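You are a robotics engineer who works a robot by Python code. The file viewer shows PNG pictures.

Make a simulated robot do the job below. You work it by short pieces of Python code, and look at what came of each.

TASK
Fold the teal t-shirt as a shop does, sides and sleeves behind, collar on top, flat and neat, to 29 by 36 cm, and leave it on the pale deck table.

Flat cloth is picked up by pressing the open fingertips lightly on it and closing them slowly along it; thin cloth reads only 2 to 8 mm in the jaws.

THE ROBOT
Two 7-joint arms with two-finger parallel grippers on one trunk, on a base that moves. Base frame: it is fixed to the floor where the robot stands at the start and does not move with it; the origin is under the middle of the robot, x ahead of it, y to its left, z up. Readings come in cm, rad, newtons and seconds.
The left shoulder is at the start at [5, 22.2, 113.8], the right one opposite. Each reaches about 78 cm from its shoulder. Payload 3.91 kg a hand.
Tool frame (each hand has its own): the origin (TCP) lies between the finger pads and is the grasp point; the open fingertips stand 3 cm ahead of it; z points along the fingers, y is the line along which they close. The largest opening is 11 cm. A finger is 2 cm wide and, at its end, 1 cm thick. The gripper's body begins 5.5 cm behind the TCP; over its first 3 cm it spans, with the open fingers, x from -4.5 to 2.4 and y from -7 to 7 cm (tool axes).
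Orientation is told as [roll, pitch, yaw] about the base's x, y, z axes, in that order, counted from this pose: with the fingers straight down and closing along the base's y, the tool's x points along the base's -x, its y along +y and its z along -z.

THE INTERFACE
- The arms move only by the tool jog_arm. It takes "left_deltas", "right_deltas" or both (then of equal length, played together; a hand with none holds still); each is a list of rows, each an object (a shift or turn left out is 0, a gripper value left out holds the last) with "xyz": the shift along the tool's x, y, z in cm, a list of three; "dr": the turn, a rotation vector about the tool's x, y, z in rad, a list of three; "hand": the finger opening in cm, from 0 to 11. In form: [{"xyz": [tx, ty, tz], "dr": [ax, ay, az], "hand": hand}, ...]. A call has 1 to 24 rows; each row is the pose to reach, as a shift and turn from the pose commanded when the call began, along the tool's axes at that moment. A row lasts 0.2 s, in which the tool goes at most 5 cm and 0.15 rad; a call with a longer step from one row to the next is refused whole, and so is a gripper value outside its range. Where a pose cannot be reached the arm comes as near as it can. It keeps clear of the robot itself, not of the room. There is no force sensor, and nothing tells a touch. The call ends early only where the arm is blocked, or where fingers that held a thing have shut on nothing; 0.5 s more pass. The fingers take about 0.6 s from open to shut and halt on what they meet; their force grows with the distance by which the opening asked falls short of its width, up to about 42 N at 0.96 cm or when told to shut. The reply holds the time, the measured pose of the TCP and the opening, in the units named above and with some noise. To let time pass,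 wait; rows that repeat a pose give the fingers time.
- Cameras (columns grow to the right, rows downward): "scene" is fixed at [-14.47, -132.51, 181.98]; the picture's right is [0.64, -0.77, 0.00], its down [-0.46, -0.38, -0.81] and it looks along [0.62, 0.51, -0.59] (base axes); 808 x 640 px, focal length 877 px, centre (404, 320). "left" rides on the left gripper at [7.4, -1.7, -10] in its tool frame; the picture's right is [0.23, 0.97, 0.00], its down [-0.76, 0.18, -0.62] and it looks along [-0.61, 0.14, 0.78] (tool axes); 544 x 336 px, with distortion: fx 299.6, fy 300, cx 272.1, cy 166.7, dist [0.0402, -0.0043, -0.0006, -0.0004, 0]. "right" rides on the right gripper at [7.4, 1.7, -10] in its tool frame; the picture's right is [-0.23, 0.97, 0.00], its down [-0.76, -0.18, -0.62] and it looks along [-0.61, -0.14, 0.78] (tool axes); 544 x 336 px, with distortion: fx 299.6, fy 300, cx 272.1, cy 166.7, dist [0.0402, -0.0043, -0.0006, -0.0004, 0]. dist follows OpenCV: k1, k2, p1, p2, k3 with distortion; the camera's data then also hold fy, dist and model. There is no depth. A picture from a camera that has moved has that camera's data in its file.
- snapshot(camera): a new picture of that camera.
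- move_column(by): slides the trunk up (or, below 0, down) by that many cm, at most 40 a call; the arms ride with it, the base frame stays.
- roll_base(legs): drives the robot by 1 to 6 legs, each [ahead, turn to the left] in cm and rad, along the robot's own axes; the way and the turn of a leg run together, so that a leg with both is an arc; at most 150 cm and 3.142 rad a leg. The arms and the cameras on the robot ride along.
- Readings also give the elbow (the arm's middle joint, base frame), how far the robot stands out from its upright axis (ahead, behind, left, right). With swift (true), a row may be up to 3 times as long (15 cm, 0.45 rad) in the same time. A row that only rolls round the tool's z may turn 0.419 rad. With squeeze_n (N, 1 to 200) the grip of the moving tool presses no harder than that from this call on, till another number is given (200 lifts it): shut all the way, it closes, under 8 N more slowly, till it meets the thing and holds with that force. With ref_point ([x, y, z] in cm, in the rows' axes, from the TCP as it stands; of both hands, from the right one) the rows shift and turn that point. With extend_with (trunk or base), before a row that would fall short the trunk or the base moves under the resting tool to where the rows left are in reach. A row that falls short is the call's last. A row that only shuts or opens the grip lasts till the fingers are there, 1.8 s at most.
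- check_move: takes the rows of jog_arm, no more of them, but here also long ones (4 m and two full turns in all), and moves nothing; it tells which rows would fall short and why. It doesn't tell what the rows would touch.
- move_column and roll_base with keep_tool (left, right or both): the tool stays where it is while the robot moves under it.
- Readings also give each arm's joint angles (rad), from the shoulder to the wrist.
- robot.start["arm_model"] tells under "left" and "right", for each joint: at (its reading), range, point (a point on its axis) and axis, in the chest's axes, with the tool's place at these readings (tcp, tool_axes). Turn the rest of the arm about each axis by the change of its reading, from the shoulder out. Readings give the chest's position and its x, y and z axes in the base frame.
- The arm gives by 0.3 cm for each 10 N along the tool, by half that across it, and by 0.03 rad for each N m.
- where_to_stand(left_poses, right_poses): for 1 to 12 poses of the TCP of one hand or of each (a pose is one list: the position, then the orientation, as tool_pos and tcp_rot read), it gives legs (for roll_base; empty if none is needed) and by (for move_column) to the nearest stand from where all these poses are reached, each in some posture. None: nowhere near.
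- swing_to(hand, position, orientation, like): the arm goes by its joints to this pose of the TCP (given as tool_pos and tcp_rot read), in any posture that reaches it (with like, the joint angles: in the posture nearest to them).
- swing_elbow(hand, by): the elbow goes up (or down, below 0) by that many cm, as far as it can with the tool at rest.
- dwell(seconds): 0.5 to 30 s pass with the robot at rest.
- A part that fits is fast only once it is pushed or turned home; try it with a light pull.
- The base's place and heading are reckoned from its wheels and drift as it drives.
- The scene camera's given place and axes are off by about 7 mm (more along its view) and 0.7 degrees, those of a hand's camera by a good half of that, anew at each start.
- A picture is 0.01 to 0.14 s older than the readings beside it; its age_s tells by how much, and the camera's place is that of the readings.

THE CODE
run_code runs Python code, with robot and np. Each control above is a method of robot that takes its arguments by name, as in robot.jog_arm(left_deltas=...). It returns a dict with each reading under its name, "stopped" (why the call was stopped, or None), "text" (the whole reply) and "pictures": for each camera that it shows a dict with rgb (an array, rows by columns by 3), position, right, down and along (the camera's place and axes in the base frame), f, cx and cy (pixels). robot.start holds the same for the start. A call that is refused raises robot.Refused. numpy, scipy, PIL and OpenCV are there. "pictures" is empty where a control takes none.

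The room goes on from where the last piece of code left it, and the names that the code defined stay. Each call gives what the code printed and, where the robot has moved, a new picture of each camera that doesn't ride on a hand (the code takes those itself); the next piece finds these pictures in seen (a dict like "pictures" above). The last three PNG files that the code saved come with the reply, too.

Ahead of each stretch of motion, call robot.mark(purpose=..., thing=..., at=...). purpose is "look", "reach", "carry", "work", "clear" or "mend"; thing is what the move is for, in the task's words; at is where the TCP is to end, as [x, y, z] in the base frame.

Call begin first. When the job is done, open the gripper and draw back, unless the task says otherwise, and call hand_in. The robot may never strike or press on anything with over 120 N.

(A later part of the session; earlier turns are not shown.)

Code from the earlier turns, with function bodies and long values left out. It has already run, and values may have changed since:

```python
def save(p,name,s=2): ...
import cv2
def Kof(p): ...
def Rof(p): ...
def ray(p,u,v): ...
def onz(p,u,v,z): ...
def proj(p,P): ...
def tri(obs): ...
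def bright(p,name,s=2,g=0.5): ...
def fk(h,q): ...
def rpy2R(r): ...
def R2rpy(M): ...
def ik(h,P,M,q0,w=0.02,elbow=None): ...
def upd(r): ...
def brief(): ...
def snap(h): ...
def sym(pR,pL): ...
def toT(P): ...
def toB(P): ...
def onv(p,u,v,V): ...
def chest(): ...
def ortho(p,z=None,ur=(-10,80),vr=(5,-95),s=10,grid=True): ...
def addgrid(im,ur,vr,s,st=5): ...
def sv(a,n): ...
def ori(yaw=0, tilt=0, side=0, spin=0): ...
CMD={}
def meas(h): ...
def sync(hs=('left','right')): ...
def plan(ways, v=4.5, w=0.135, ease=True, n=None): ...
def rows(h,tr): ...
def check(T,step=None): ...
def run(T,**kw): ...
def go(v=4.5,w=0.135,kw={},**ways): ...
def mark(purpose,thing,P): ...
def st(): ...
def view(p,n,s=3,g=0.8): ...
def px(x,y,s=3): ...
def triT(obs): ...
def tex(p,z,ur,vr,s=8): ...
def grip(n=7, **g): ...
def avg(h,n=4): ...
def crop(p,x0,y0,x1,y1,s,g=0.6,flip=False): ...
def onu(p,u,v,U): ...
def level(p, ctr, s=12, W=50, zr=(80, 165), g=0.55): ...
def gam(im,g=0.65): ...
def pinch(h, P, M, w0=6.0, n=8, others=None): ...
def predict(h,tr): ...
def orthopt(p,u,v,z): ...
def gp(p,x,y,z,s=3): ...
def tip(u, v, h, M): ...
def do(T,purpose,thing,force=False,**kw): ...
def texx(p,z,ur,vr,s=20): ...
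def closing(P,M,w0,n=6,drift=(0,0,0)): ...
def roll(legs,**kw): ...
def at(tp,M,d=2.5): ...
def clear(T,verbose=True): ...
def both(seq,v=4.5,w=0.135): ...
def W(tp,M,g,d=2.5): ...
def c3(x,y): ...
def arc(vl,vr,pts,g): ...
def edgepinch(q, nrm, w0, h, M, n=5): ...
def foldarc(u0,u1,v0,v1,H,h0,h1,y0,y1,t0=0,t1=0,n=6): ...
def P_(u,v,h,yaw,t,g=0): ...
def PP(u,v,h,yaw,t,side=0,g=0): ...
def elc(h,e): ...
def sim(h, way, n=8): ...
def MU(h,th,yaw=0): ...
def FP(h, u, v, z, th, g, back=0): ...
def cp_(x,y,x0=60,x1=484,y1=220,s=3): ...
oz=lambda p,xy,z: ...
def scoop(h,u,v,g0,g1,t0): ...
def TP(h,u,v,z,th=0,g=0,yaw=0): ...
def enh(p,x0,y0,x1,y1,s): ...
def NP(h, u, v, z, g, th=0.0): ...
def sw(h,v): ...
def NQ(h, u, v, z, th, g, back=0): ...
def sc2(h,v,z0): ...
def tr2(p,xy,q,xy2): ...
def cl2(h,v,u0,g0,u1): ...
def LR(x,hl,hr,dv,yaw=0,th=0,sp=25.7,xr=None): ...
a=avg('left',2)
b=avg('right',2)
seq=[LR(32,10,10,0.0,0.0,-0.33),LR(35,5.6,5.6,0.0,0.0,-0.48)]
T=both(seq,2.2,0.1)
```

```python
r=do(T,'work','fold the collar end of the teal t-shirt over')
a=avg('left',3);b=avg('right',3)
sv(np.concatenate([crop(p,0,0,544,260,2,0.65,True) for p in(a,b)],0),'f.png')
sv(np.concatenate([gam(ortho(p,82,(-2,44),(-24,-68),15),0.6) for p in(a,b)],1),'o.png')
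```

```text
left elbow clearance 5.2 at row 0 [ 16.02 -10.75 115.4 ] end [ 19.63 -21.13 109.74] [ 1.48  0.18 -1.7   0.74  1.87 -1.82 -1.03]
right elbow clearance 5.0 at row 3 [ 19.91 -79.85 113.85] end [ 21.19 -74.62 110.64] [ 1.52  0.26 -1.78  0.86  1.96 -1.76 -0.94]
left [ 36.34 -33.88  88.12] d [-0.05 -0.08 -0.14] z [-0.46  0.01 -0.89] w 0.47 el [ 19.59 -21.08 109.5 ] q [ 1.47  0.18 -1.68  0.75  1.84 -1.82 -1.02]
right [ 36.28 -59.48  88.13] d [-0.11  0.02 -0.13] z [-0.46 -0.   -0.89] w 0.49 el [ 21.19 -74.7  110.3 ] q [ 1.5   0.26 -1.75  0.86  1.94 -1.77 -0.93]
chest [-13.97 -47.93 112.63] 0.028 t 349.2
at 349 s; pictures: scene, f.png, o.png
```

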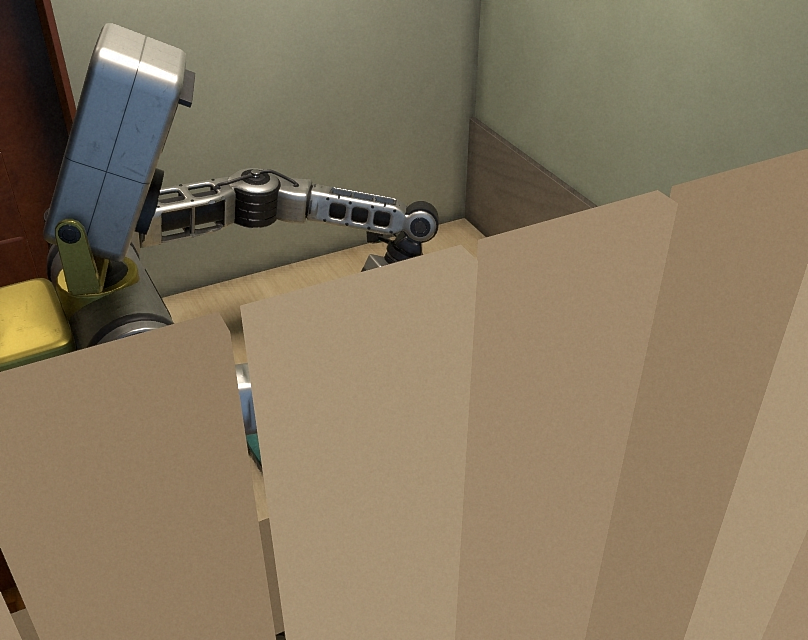

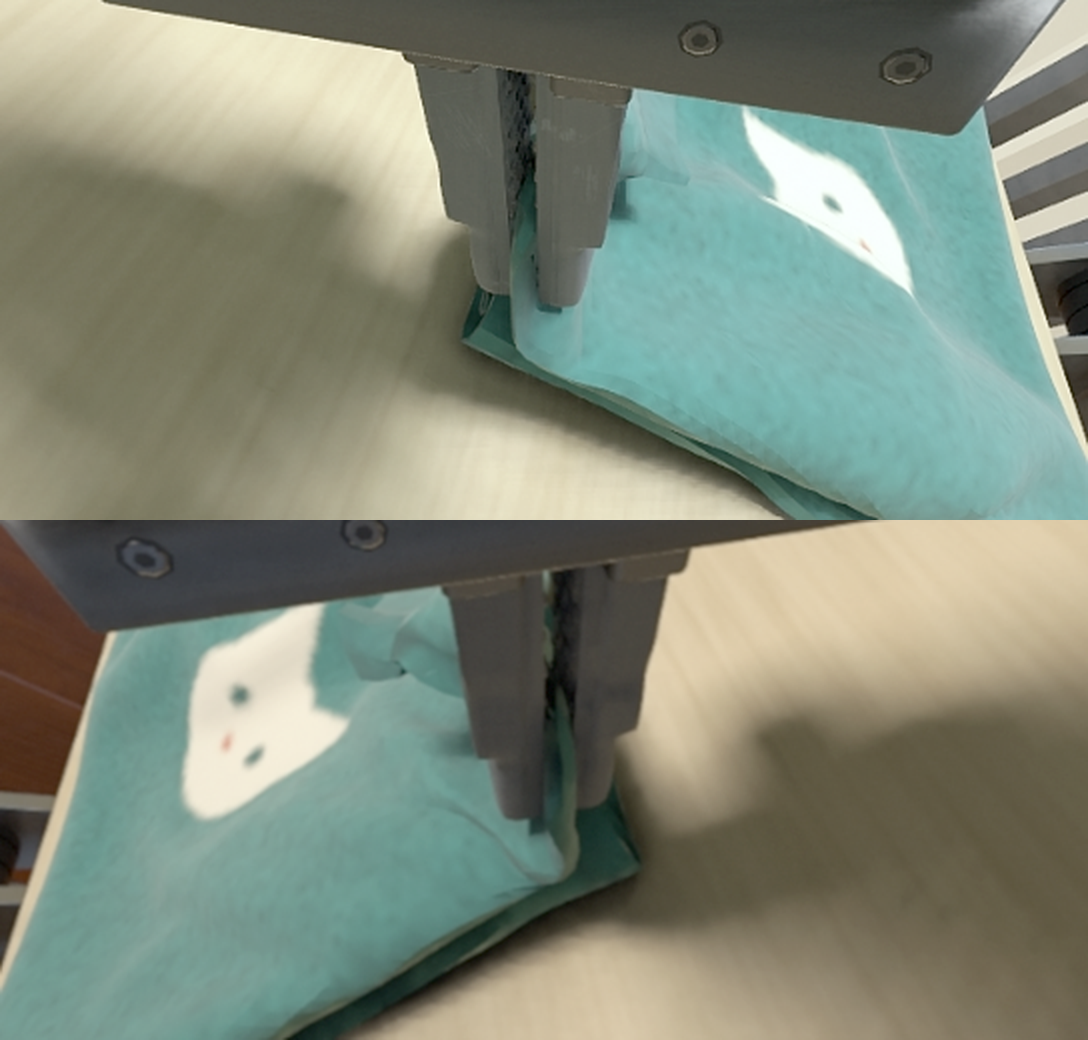

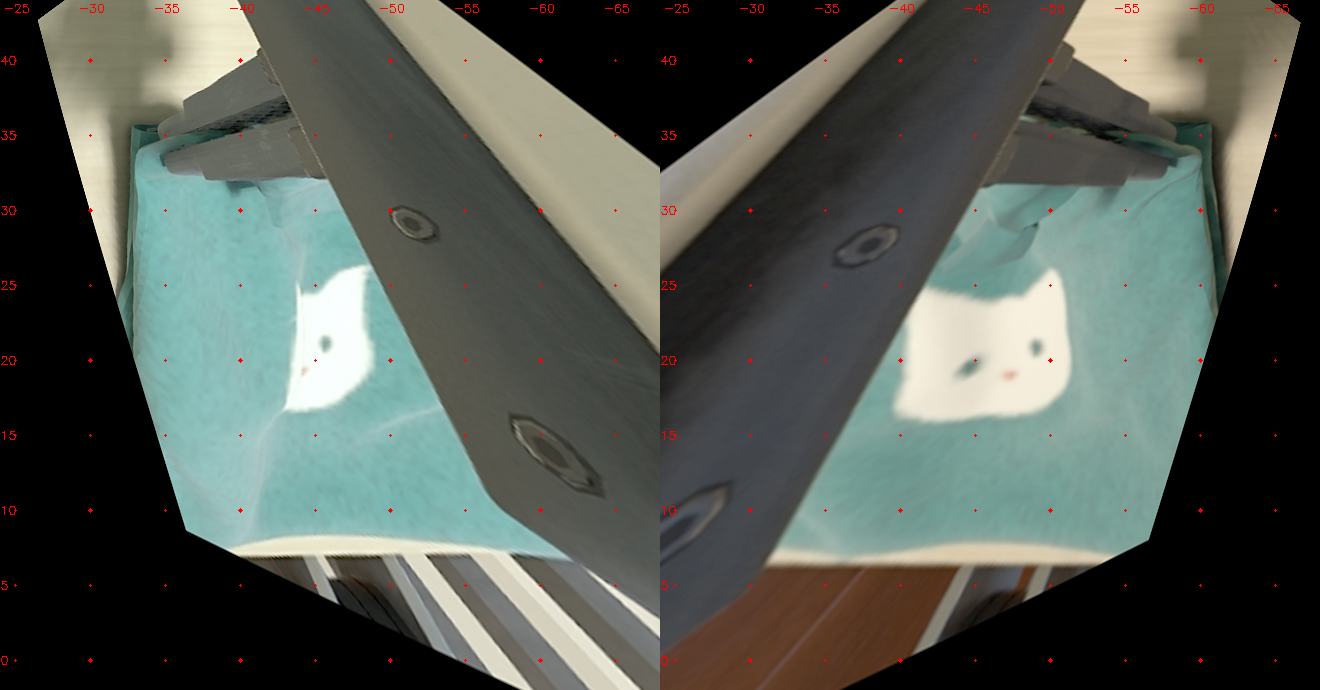

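```python
seq=[LR(36.3,4.0,4.0,0.0,0.0,-0.51),LR(37.0,2.8,2.8,0.0,0.0,-0.5)]
T=both(seq,1.5,0.1)
print(check(T))
r=do(T,'work','fold the collar end of the teal t-shirt over')
a=avg('left',3);b=avg('right',3)
sv(np.concatenate([crop(p,0,0,544,260,2,0.65,True) for p in(a,b)],0),'f.png')
sv(np.concatenate([enh(a,130,90,330,240,4),enh(b,215,90,415,240,4)],1),'z.png')
```

```text
every row is in reach
left elbow clearance 16.6 at row 0 [ 19.7  -22.08 109.28] end [ 19.35 -29.54 107.32] [ 1.4  -0.1  -1.73  0.15  1.8  -1.87 -1.34]
right elbow clearance 7.3 at row 0 [ 21.24 -73.9  110.09] end [ 21.29 -69.82 108.23] [ 1.44  0.09 -1.78  0.51  1.91 -1.8  -1.13]
left [ 38.32 -33.81  85.36] d [-0.12 -0.01 -0.07] z [-0.48 -0.   -0.88] w 0.47 el [ 19.41 -29.09 107.3 ] q [ 1.4  -0.09 -1.68  0.18  1.75 -1.87 -1.33]
right [ 38.35 -59.51  85.33] d [-0.09 -0.01 -0.1 ] z [-0.48 -0.   -0.88] w 0.49 el [ 21.26 -69.83 108.1 ] q [ 1.43  0.09 -1.77  0.5   1.9  -1.8  -1.12]
chest [-13.96 -47.9  112.66] 0.028 t 350.8
at 351 s; pictures: scene, f.png, z.png
```

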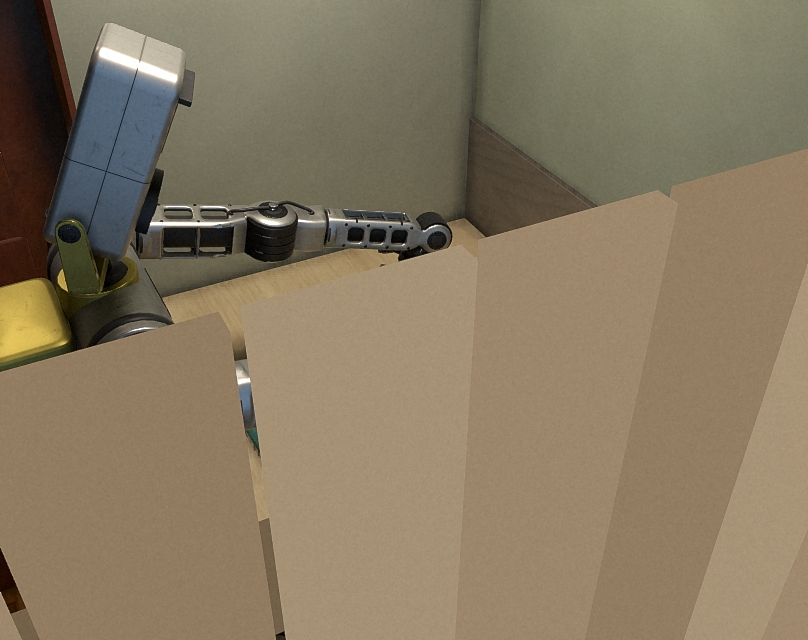

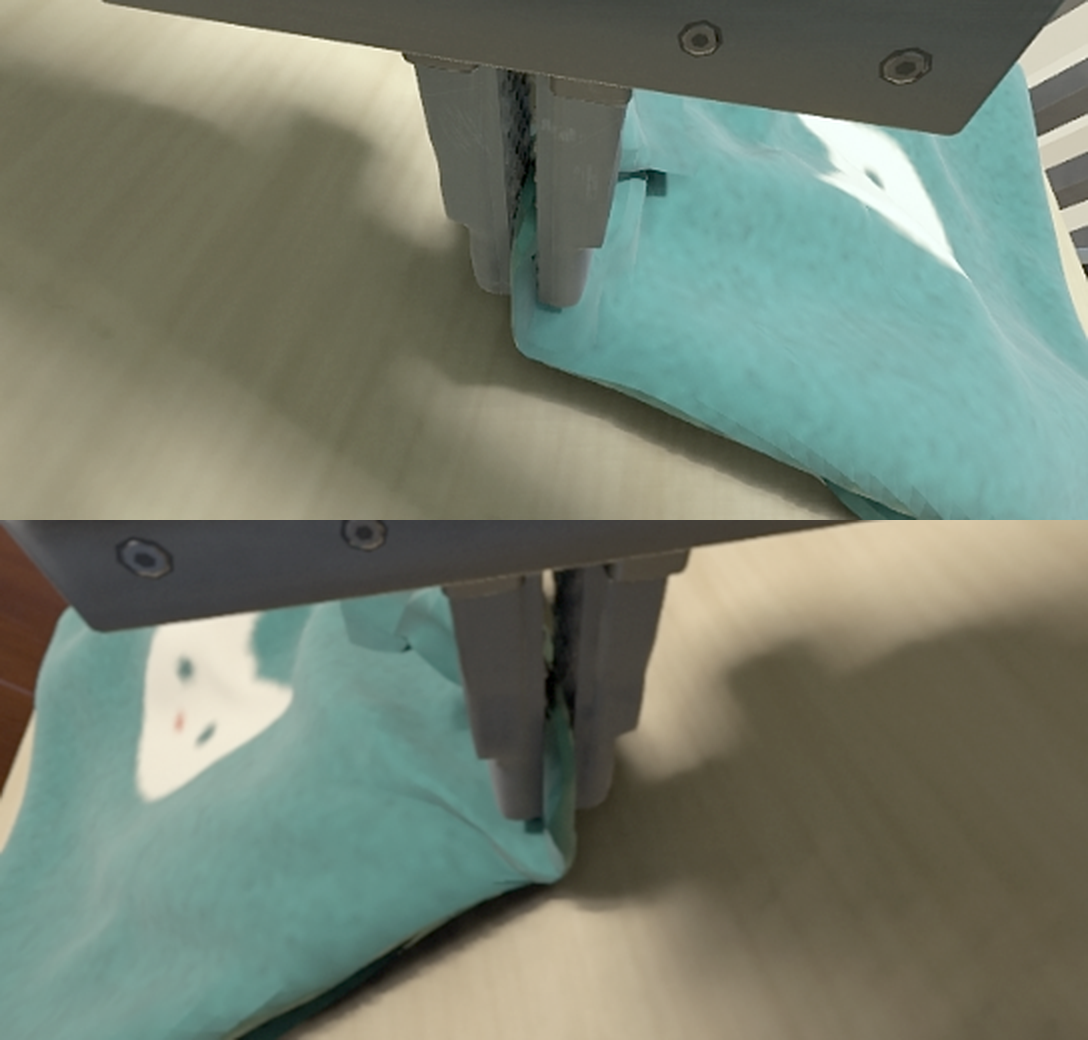

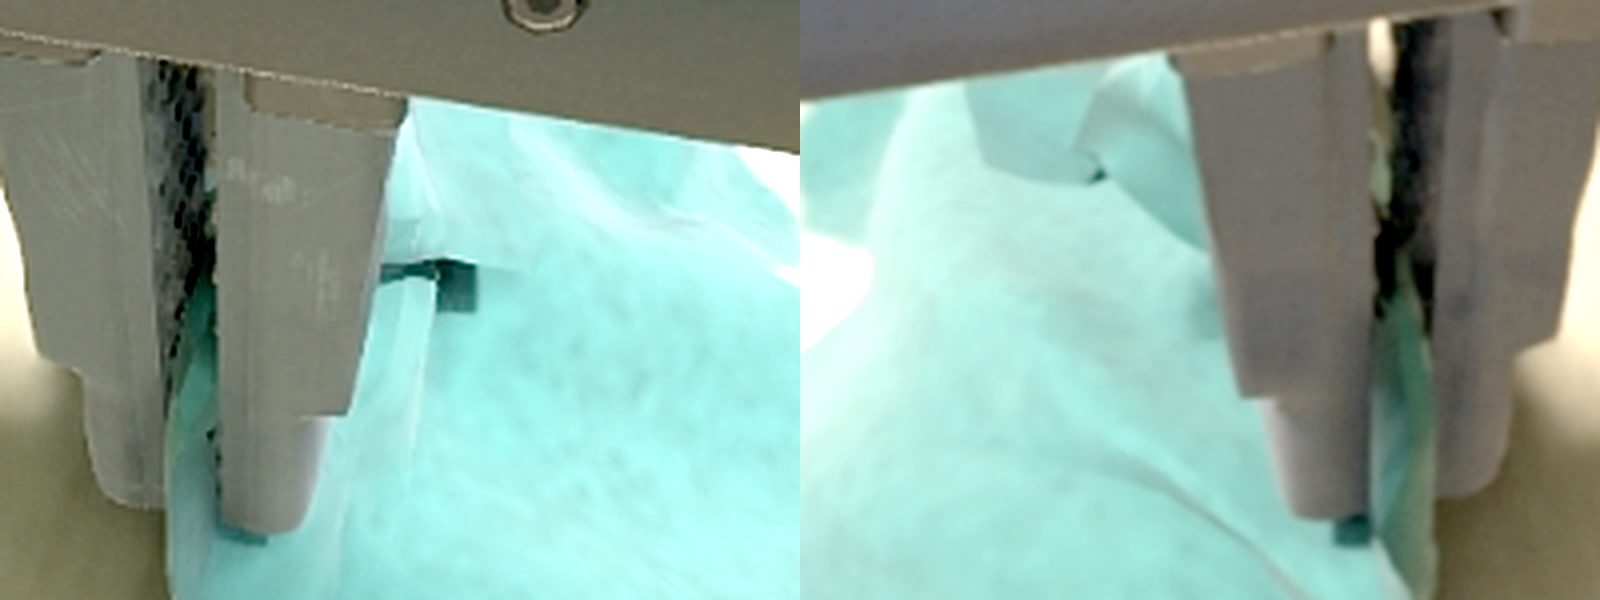

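```python
def rel(h,v,vo):
    return [NQ(h,36.9,v,2.9,-0.42,2.0),NQ(h,37.2,v,2.9,-0.3,4.2),NQ(h,38.8,v,3.6,-0.15,5.5),NQ(h,38.5,v+vo*0.3,8,0.0,6),NQ(h,31,v+vo,17,0.0,7)]
seq=list(zip(rel('left',-33.8,1.5),rel('right',-59.5,-1.5)))
T=both(seq,[1.0,1.2,1.5,3,4],0.11)
r=do(T,'clear','teal t-shirt')
a=avg('left',3);b=avg('right',3)
sv(np.concatenate([crop(p,0,0,544,260,2,0.7,True) for p in(a,b)],0),'f.png')
sv(np.concatenate([gam(ortho(p,81.7,(0,48),(-24,-68),15),0.7) for p in(a,b)],1),'o.png')
```

```text
left elbow clearance 5.0 at row 9 [ 15.74 -10.5  116.56] end [ 15.74 -10.5  116.56] [ 1.72  0.56 -1.58  1.52  1.69 -1.65 -0.64]
right elbow clearance 5.5 at row 5 [ 20.26 -78.79 113.7 ] end [ 17.3  -84.19 118.67] [ 1.82  0.6  -1.71  1.58  1.77 -1.57 -0.57]
left [ 34.58 -32.35  99.85] d [ 0.08 -0.05 -0.15] z [ 0. -0. -1.] w 6.86 el [ 15.56 -10.61 117.9 ] q [ 1.78  0.56 -1.67  1.52  1.75 -1.59 -0.65]
right [ 34.43 -60.94  99.91] d [-0.07  0.06 -0.09] z [-0.  0. -1.] w 6.86 el [ 17.25 -84.1  119.2 ] q [ 1.84  0.59 -1.75  1.58  1.8  -1.55 -0.57]
chest [-13.95 -47.92 112.68] 0.028 t 354.0
at 354 s; pictures: scene, f.png, o.png
```

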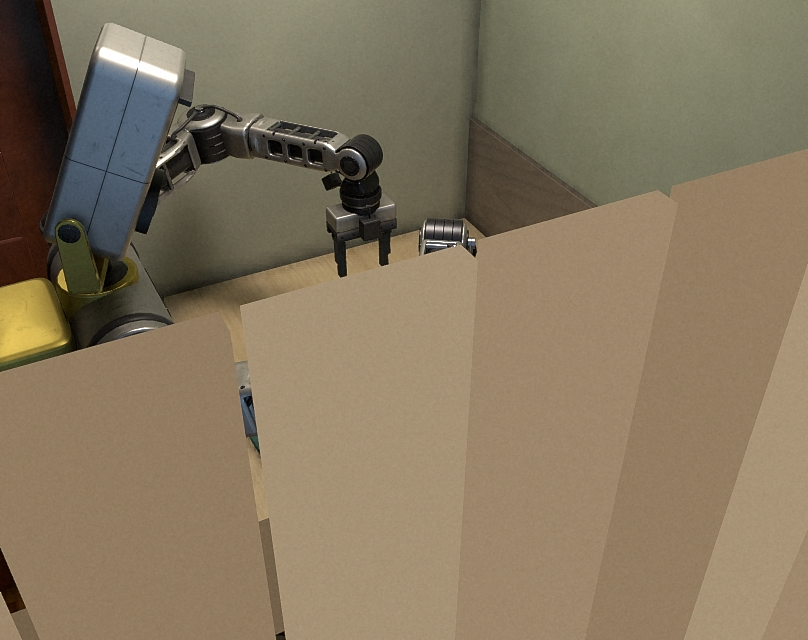

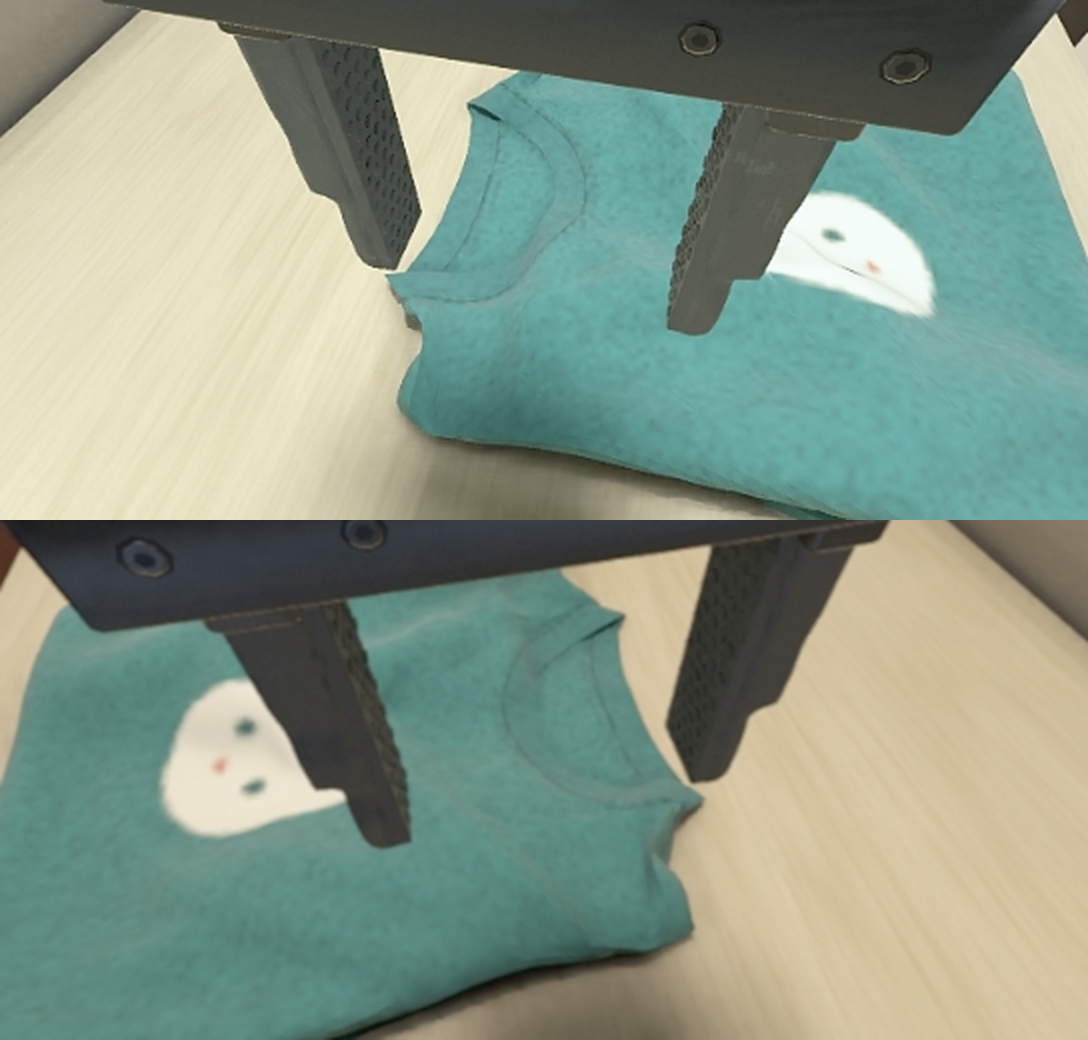

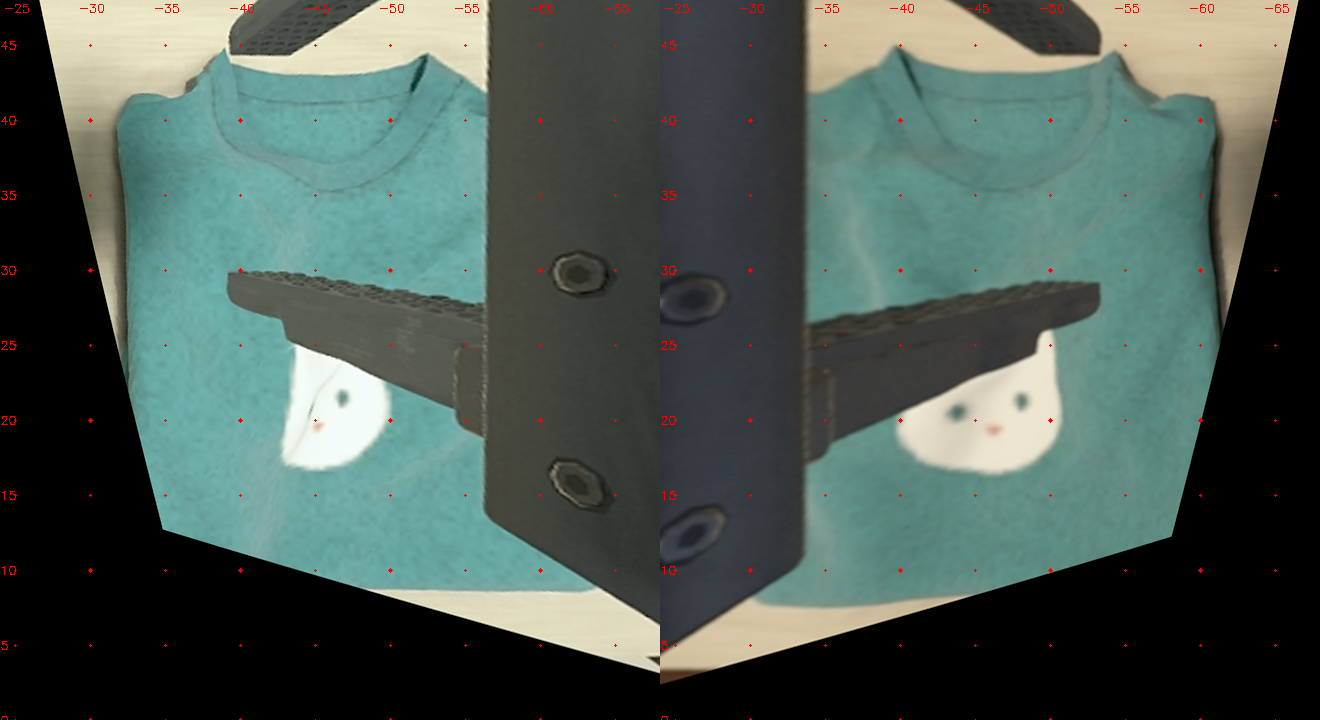

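```python
a=avg('left',12);b=avg('right',12)
A1,B1=a,b
from scipy.ndimage import gaussian_filter as gf
def gray(p):
    q=dict(p); g=p['rgb'].astype(np.float32)[...,1]; q['rgb']=g; return q
def sweep(ps,ur,vr,zs,s=5,win=6):
    sc=[]
    gs=[gray(p) for p in ps]
    for z in zs:
        ims=[]
        for p in gs:
            im=np.log(ortho(p,z,ur,vr,s,False).clip(1)); im=gf(im,0.8)-gf(im,3.0); im=np.tanh(im/0.03); ims.append(im)
        c=0;n=0
        for i in range(len(ims)):
            for j in range(i):
                c=c+gf(ims[i]*ims[j],win)/np.sqrt(gf(ims[i]**2,win)*gf(ims[j]**2,win)+1e-9); n+=1
        sc.append(c/n)
    sc=np.array(sc); return zs[sc.argmax(0)],sc.max(0)
zs=np.arange(79.6,86.5,0.1)
Z,C=sweep([a,b],(6,48),(-28,-66),zs)
def showZ(Z,C,ur,vr,s=5,k=4,th=0.35):
    im=cv2.applyColorMap(np.clip((Z-80)/6*255,0,255).astype(np.uint8),cv2.COLORMAP_TURBO)[...,::-1].copy(); im[C<th]=40
    im=cv2.resize(im,None,fx=k,fy=k,interpolation=cv2.INTER_NEAREST); return addgrid(im,ur,vr,s*k)
sv(showZ(Z,C,(6,48),(-28,-66)),'h.png')
for u in range(42,8,-4):
    print(u,' '.join(('%4.1f'%(Z[(48-u)*5,(-28-v)*5]-80) if C[(48-u)*5,(-28-v)*5]>0.35 else '   .') for v in range(-33,-62,-2)))
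```

```text
42  6.1    .    .    .  5.4  0.3  0.3  1.9  0.2  0.2    .    .    .    .    .
38    .    .  1.3  1.4  2.3  0.4  0.3  0.3    .    .    .    .    .    .  5.3
34  0.9  0.9  3.2  3.0  2.8  2.1  1.3  1.1  1.6  1.8    .    .    .    .  3.8
30  1.0  0.9  2.3    .    .    .    .  0.1 -0.0  0.1    .  1.8    .  5.9  5.9
26  6.5    .    .    .    .    .    .  0.7    .    .    .    .    .    .    .
22  6.3    .    .    .    .    .    .  0.9  0.9    .  4.0  5.1    .  2.1    .
18  1.6    .    .    .  3.0  2.9  2.4  0.7  0.8  1.0    .    .    .  6.1    .
14  2.3  2.3    .    .    .    .  1.0  1.0  1.0    .  5.8    . -0.0 -0.1 -0.3
10    .    .    .    .    .    .    .  6.5    .    .    .    .    .    .    .
at 354 s; pictures: h.png
```

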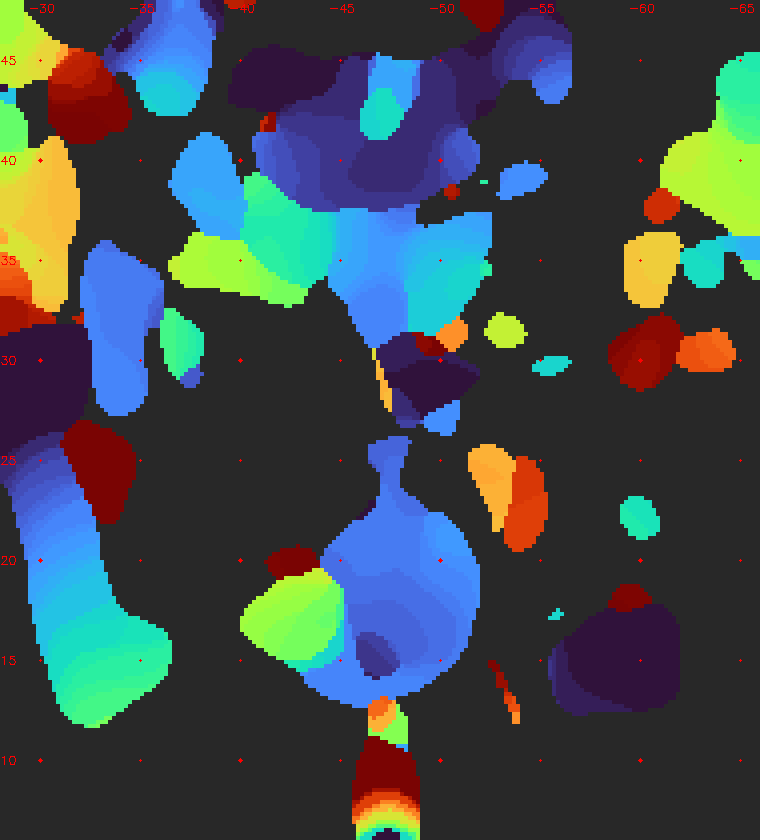

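```python
mark('clear','teal t-shirt',CMD['right'][0]+[-20,0,0])
r=roll([[-20,0]])
a=avg('left',12);b=avg('right',12); A2,B2=a,b
sv(np.concatenate([crop(p,0,0,544,260,2,0.7,True) for p in(a,b)],0),'f.png')
sv(np.concatenate([gam(ortho(p,81.7,(0,48),(-24,-68),15),0.7) for p in(a,b)],1),'o.png')
```

```text
left [ 14.64 -33.34  99.87] d [0. 0. 0.] z [ 0. -0. -1.] w 6.86 el [ -4.2  -11.42 117.9 ] q [ 1.78  0.56 -1.67  1.52  1.75 -1.59 -0.65]
right [ 14.23 -62.    99.88] d [0. 0. 0.] z [-0.  0. -1.] w 6.86 el [ -3.1  -85.07 119.1 ] q [ 1.84  0.6  -1.75  1.58  1.79 -1.54 -0.57]
chest [-34.02 -48.59 112.68] 0.027 t 355.9
at 356 s; pictures: scene, f.png, o.png
```

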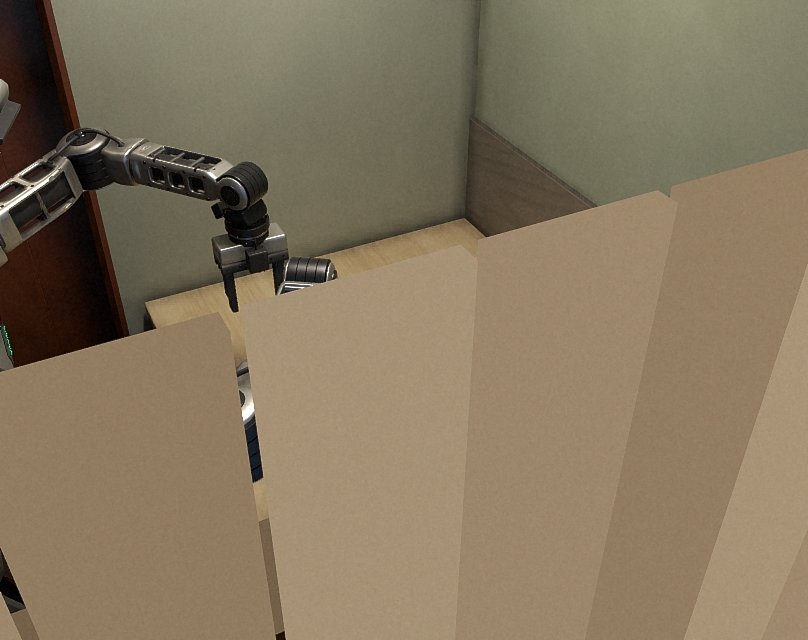

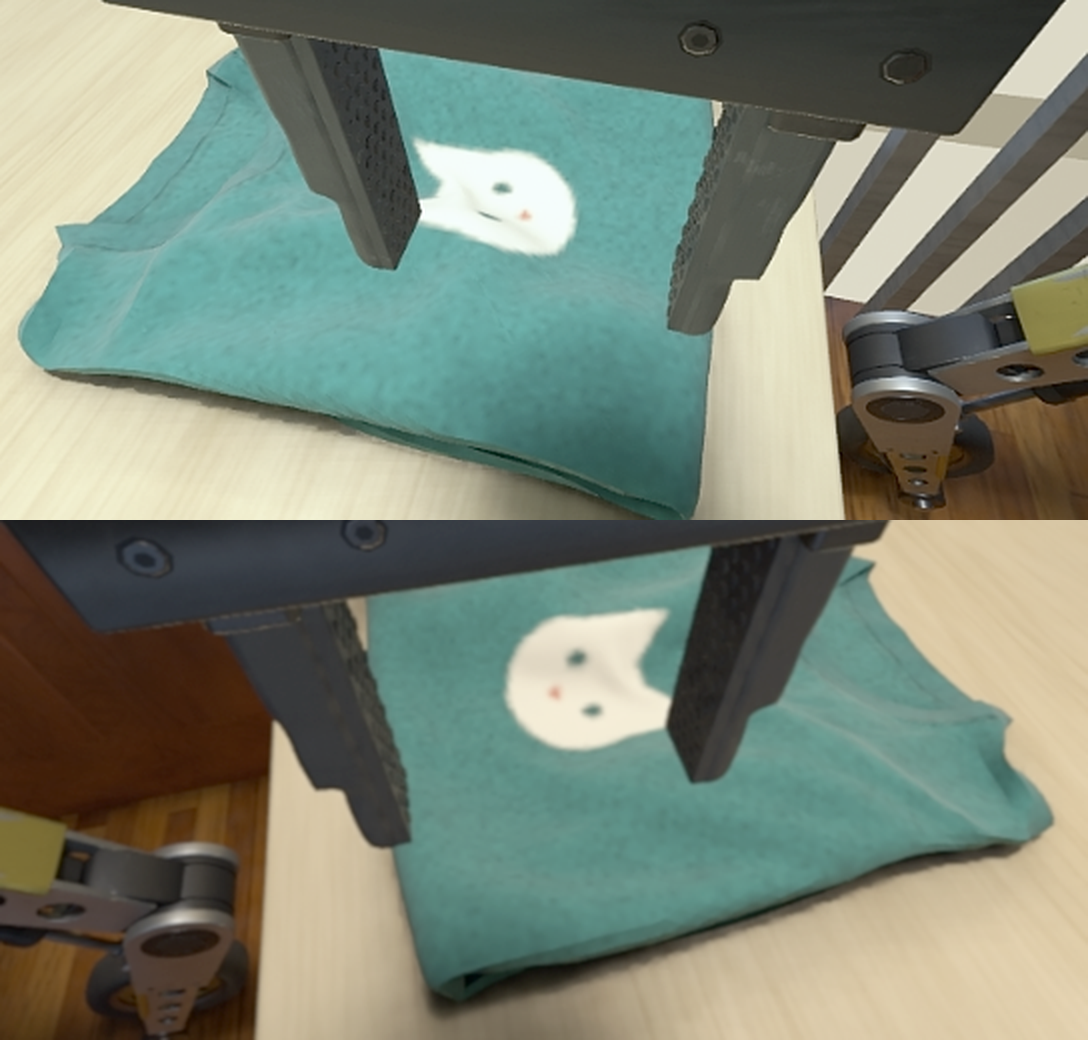

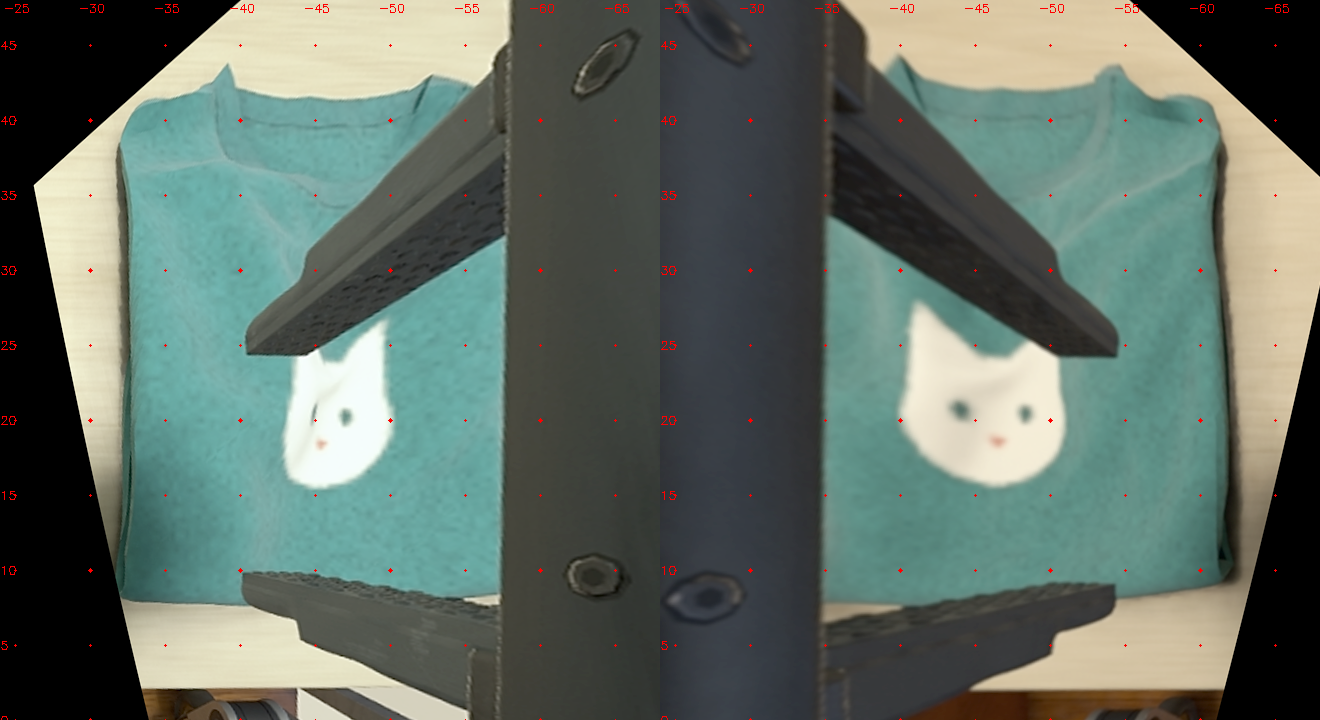

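```python
def maskp(p):
    # keep cloth and table, drop the gripper (dark, unsaturated)
    rgb=p['rgb'].astype(float); teal=(rgb[...,1]-rgb[...,0])>14; bright=rgb.mean(2)>150
    return cv2.erode((teal|bright).astype(np.uint8),np.ones((5,5),np.uint8)).astype(np.float32)
def sweep2(pairs,ur,vr,zs,s=5,win=6):
    ps={id(p):p for pr in pairs for p in pr}; pre={}
    for k,p in ps.items():
        g=dict(p); g['rgb']=np.log(p['rgb'].astype(np.float32)[...,1].clip(1)); m=dict(p); m['rgb']=maskp(p); pre[k]=(g,m)
    sc=[]
    for z in zs:
        im={};mk={}
        for k,(g,m) in pre.items():
            x=ortho(g,z,ur,vr,s,False); w=(ortho(m,z,ur,vr,s,False)>0.9).astype(np.float32)
            x=gf(x*w,0.9)/(gf(w,0.9)+1e-6)-gf(x*w,2.8)/(gf(w,2.8)+1e-6); im[k]=np.tanh(x/0.02)*w; mk[k]=w
        c=0;n=0
        for p,q in pairs:
            i,j=id(p),id(q); w=mk[i]*mk[j]; W_=gf(w,win)
            c=c+W_*gf(im[i]*im[j],win)/np.sqrt(gf(im[i]**2*w,win)*gf(im[j]**2*w,win)+1e-7); n=n+W_
        sc.append(c/(n+0.3))
    sc=np.array(sc); return zs[sc.argmax(0)],sc.max(0)
ur_,vr_=(4,48),(-28,-66)
def tab(Z,C,th=0.25):
    print('  ',' '.join('%4d'%v for v in range(-33,-62,-2)))
    for u in range(42,7,-2):
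        print('%2d'%u,' '.join(('%4.1f'%(Z[(48-u)*5,(-28-v)*5]-80) if C[(48-u)*5,(-28-v)*5]>th else '   .') for v in range(-33,-62,-2)))
zs=np.arange(79.6,86.5,0.1)
Z1,C1=sweep2([(A1,A2),(B1,B2)],ur_,vr_,zs); Z2,C2=sweep2([(A2,B2),(A1,B1)],ur_,vr_,zs)
sv(np.concatenate([showZ(Z1,C1,ur_,vr_,th=0.2),showZ(Z2,C2,ur_,vr_,th=0.2)],1),'h.png'); tab(Z1,C1,0.2)
```

```text
-33  -35  -37  -39  -41  -43  -45  -47  -49  -51  -53  -55  -57  -59  -61
42  0.6  1.7    .  0.3 -0.2 -0.4 -0.2 -0.3 -0.4 -0.4 -0.4  1.2  1.7  2.1  2.1
40  0.8  1.1  1.0  0.9  5.9 -0.1 -0.1 -0.3 -0.4 -0.4 -0.4  1.3  1.6  1.7  1.9
38  6.1  6.2  0.4  0.8  5.9  5.9  0.3 -0.0  5.0  6.4 -0.4  1.4  1.5  1.8    .
36  5.9  6.2  2.0  1.9  1.5  1.3  0.6  0.3  1.0  1.3  5.7    .  3.0 -0.3    .
34  5.9  1.8  1.6  1.8  1.9  6.5  0.6  0.3  1.2  2.0    .  3.4  3.1 -0.4  0.2
32  2.0  2.0  1.7  2.0  2.2  2.3    .    .    .    .  3.2  3.5  3.4  3.0  2.4
30  2.6  2.1  1.7  1.5  2.5  2.3    .    .    .  3.2  3.5  3.5  3.4  2.9  2.9
28  2.7  2.6  1.7  1.5  4.3    .    .    .    .    .  3.7  3.5  3.3  3.0  3.0
26  3.0  3.0  2.1  1.7  1.8    .    .    . -0.4    .    .  3.2  3.2  2.6  2.6
24  0.1  3.2  2.2  2.0  2.0  1.3  0.6  0.3 -0.0  2.3  2.9  2.9  3.0  2.2  2.2
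22 -0.1  3.3  3.3  3.1  2.3  2.0  0.7  0.3  0.1  2.0  2.9  2.8  2.4  2.2  2.5
20    .  3.3  3.4  3.2  2.9  1.9  0.5  0.2 -0.1  0.3  1.1  2.5  2.1  2.2  2.5
18  2.5  2.8  3.3  3.1  2.5  0.7  0.5  0.1 -0.2  0.3  0.7  2.1  2.0  2.2  5.1
16  2.2  2.2  3.1  3.1  2.1  0.6  0.3  0.1  0.1  0.4  0.5  1.2  2.1  2.3    .
14    .  2.2  3.1  2.9  2.4  0.7  0.3  0.1  0.2  0.2  0.1  0.7  2.1  3.6    .
12    .    .  2.9  2.9  1.9  0.5  0.3  0.3  0.3  0.2  1.0  1.2  1.6    .    .
10    . -0.3 -0.3  2.3  1.7  1.5  0.6  0.6  0.6  0.9  1.0  1.2  1.6    .    .
 8    .    .  2.1  1.6  1.6  1.6  1.3  1.1  1.0  0.9  0.9  1.3  1.3    .    .
at 356 s; pictures: h.png
```

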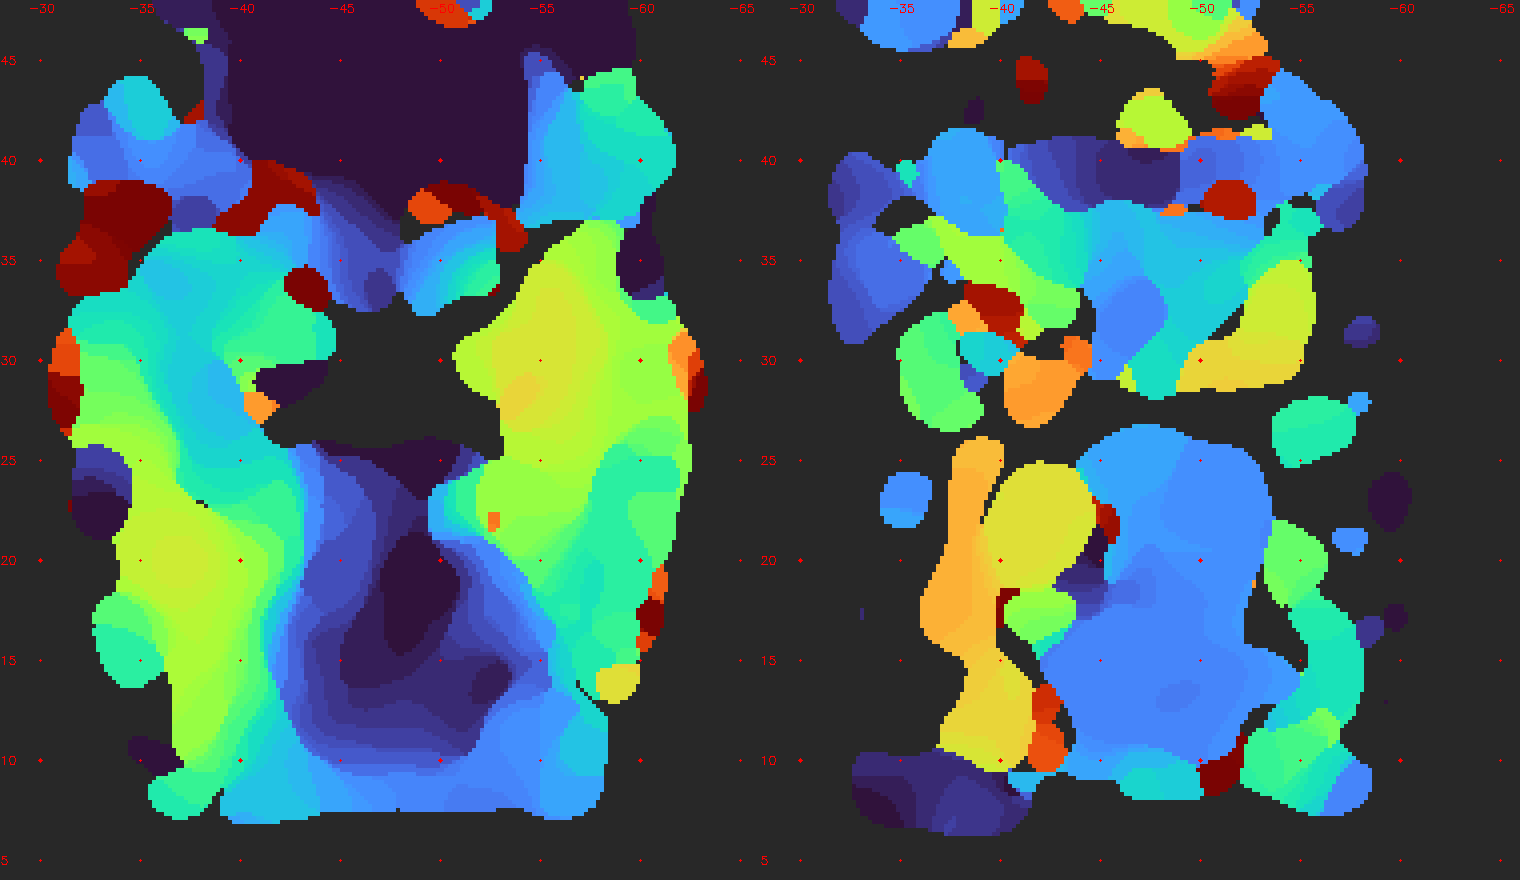

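```python
Ml=ori(-1.57,0); Mr=ori(1.27,0.3)
seq=[((tip(16.8,-37.6,7,Ml),Ml,6.5),(tip(28.3,-55.0,7,Mr),Mr,5.0)),
     ((tip(16.8,-37.7,1.9,Ml),Ml,6.5),(tip(28.5,-55.0,1.9,Mr),Mr,5.0))]
T=both(seq,[4.0,1.6])
r=do(T,'work','flatten the teal t-shirt')
a=avg('left',3);b=avg('right',3)
sv(np.concatenate([crop(p,0,0,544,260,2,0.7,True) for p in(a,b)],0),'f.png')
```

```text
left elbow clearance 6.5 at row 0 [ -3.86 -12.01 117.51] end [ -1.51 -16.46 110.75] [ 1.52  0.37 -1.79  1.33  1.58 -1.33 -0.64]
right elbow clearance 6.8 at row 2 [  0.17 -78.74 115.35] end [  0.98 -73.46 108.54] [ 1.44  0.19 -1.69  0.67  1.82 -1.17 -0.82]
left [ 16.74 -37.71  84.89] d [-0.06 -0.01 -0.01] z [ 0.  0. -1.] w 6.55 el [ -1.55 -16.48 110.7 ] q [ 1.5   0.37 -1.77  1.32  1.56 -1.33 -0.64]
right [ 28.29 -55.88  85.11] d [ 0.05 -0.03  0.08] z [ 0.09  0.28 -0.96] w 5.0 el [  0.92 -73.21 108.5 ] q [ 1.42  0.18 -1.66  0.65  1.8  -1.18 -0.83]
chest [-34.07 -48.59 113.06] 0.026 t 359.0
at 359 s; pictures: scene, f.png
```

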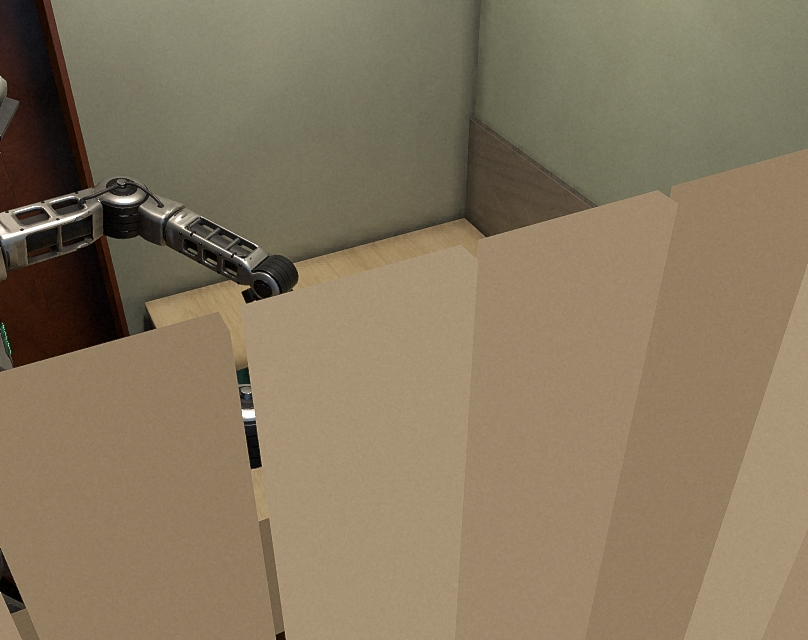

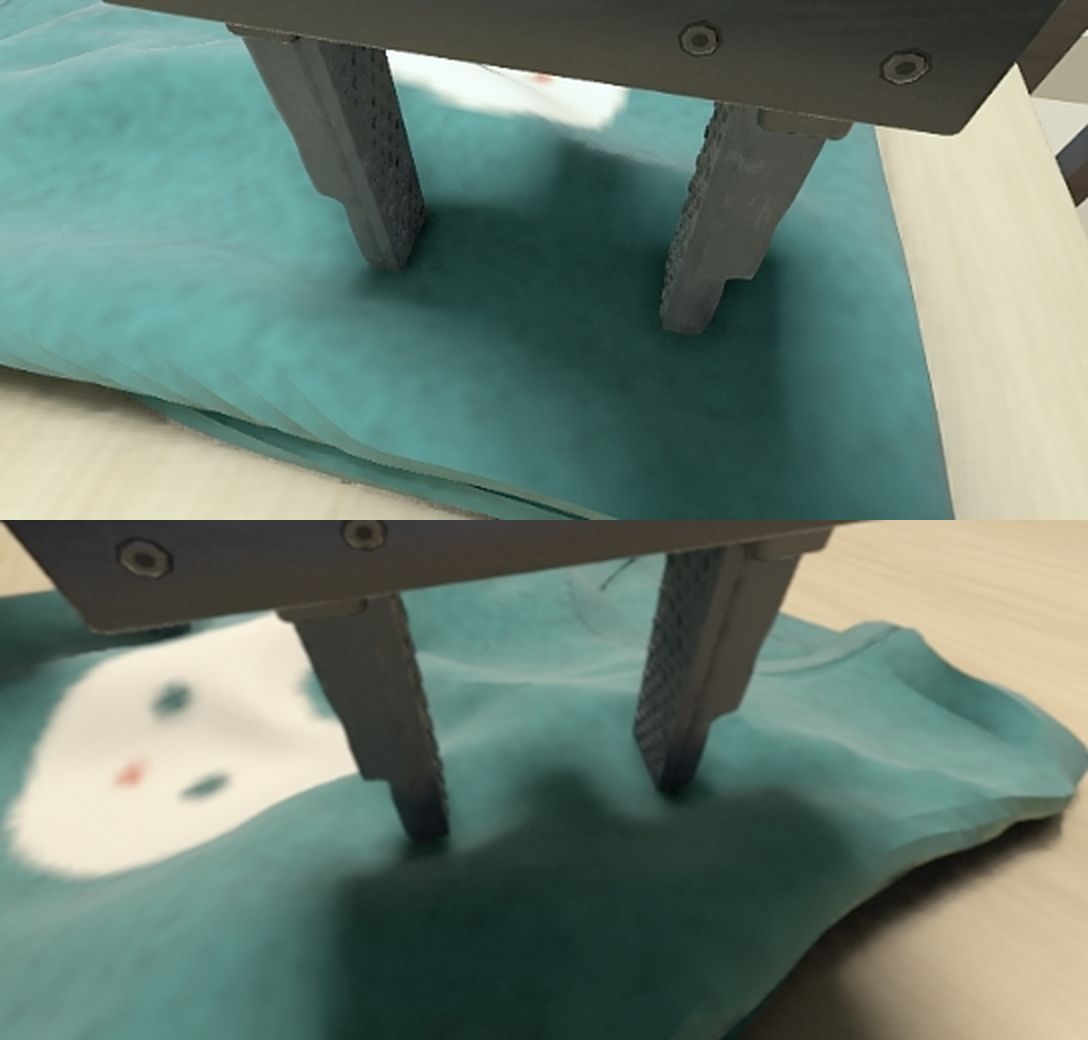

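```python
seq=[((tip(16.8,-37.7,6.5,Ml),Ml,6.5),(tip(28.5,-55.0,6.5,Mr),Mr,5.0)),
     (PP(12,-37,17,-0.9,0,0,9),PP(19,-57,17,0.75,0.12,0,9)),
     (PP(4,-36,31,0,0.04,0,11),PP(4,-57.5,31,0,0.04,0,11))]
T=both(seq,[2.5,4.5,4.5])
r=do(T,'clear','teal t-shirt')
a=avg('left',16);b=avg('right',16); A3,B3=a,b
sv(np.concatenate([crop(p,0,0,544,260,2,0.8,True) for p in(a,b)],0),'f.png')
sv(np.concatenate([gam(ortho(p,81.5,(0,48),(-24,-68),15),0.8) for p in(a,b)],1),'o.png')
Z,C=sweep2([(a,b)],ur_,vr_,zs); sv(showZ(Z,C,ur_,vr_,th=0.2),'h.png'); tab(Z,C,0.2)
```

```text
left elbow clearance 5.3 at row 12 [ -7.35 -10.57 125.14] end [ -8.49 -10.32 126.76] [ 2.14  0.61 -1.59  1.8   2.06 -1.74  1.2 ]
right elbow clearance 7.1 at row 4 [  0.4  -77.92 114.99] end [ -6.82 -84.22 128.47] [ 2.2   0.56 -1.66  1.8   2.11 -1.68  1.27]
left [  3.8  -35.98 113.98] d [-0.08  0.02 -0.05] z [ 0.04  0.   -1.  ] w 10.85 el [ -8.51 -10.43 126.6 ] q [ 2.14  0.6  -1.59  1.79  2.06 -1.75  1.2 ]
right [  3.89 -57.58 114.07] d [ 0.01 -0.08  0.04] z [ 0.04  0.   -1.  ] w 11.0 el [ -7.1  -84.26 128.6 ] q [ 2.23  0.56 -1.68  1.79  2.12 -1.68  1.26]
chest [-34.06 -48.58 112.75] 0.026 t 362.8
    -33  -35  -37  -39  -41  -43  -45  -47  -49  -51  -53  -55  -57  -59  -61
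42    .    .    . -0.4    .    .    .    .    .    .    .    .    .    .    .
40    .    .    .  3.7  4.4    .    .    .    .    .    .    .    .    .    .
38    .    .    .  4.4  4.6    .    .    .    .    .  3.9    .    .    .    .
36    .    .    .    . -0.4    .    .    .  3.2  2.2  1.9    .    .    .    .
34    .    .    .    .  0.1    .    .    .  3.4  3.1    .    .    .    .    .
32    .    .    .    .    .    .    .    .  3.3  4.0    .    .    .    .    .
30    .    .    .    .    . -0.4    .  2.5  2.9  2.5    .    .    .    .  1.8
28  6.0    .    .    .    . -0.4 -0.3  3.5  0.5    .    .    .    .  2.2    .
26  6.0  6.0  1.5    .    . -0.3 -0.0  0.6  1.0    .    .    .  3.0  1.7    .
24  6.0  6.3    .    .    .  0.6  1.2  1.2  1.1    .    .    .  3.4  1.0  4.4
22  5.7    .    .    .    .    .  3.0  0.8 -0.3    .  0.5    .  0.9  0.8  4.2
20    .    .    .    .  1.4  1.1    . -0.4 -0.1 -0.0  0.2  0.8  0.8  0.9  1.1
18  5.9    .  1.3  1.4  1.5  0.9 -0.4 -0.1  0.4  0.3  0.3  0.5  0.7  1.2  1.3
16  6.2    .  1.3  1.4  1.2  0.3 -0.4  1.7  0.7  0.3 -0.2  0.1  0.7  1.6  1.8
14    .    .  1.4  1.6  1.1 -0.0 -0.4  2.6 -0.4 -0.3 -0.2  0.2  0.8  1.8  2.0
12    .  1.5  1.7  1.9  1.9  0.2    . -0.4 -0.4 -0.3 -0.1  0.6    .    .  2.3
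10    .  5.6  2.2  1.9  2.4    .    . -0.0 -0.3    .    .    .    .    .    .
 8    .    .    .    .  4.2    .    . -0.0  0.2    .    .    .    .    .    .
at 363 s; pictures: scene, f.png, o.png, h.png
```

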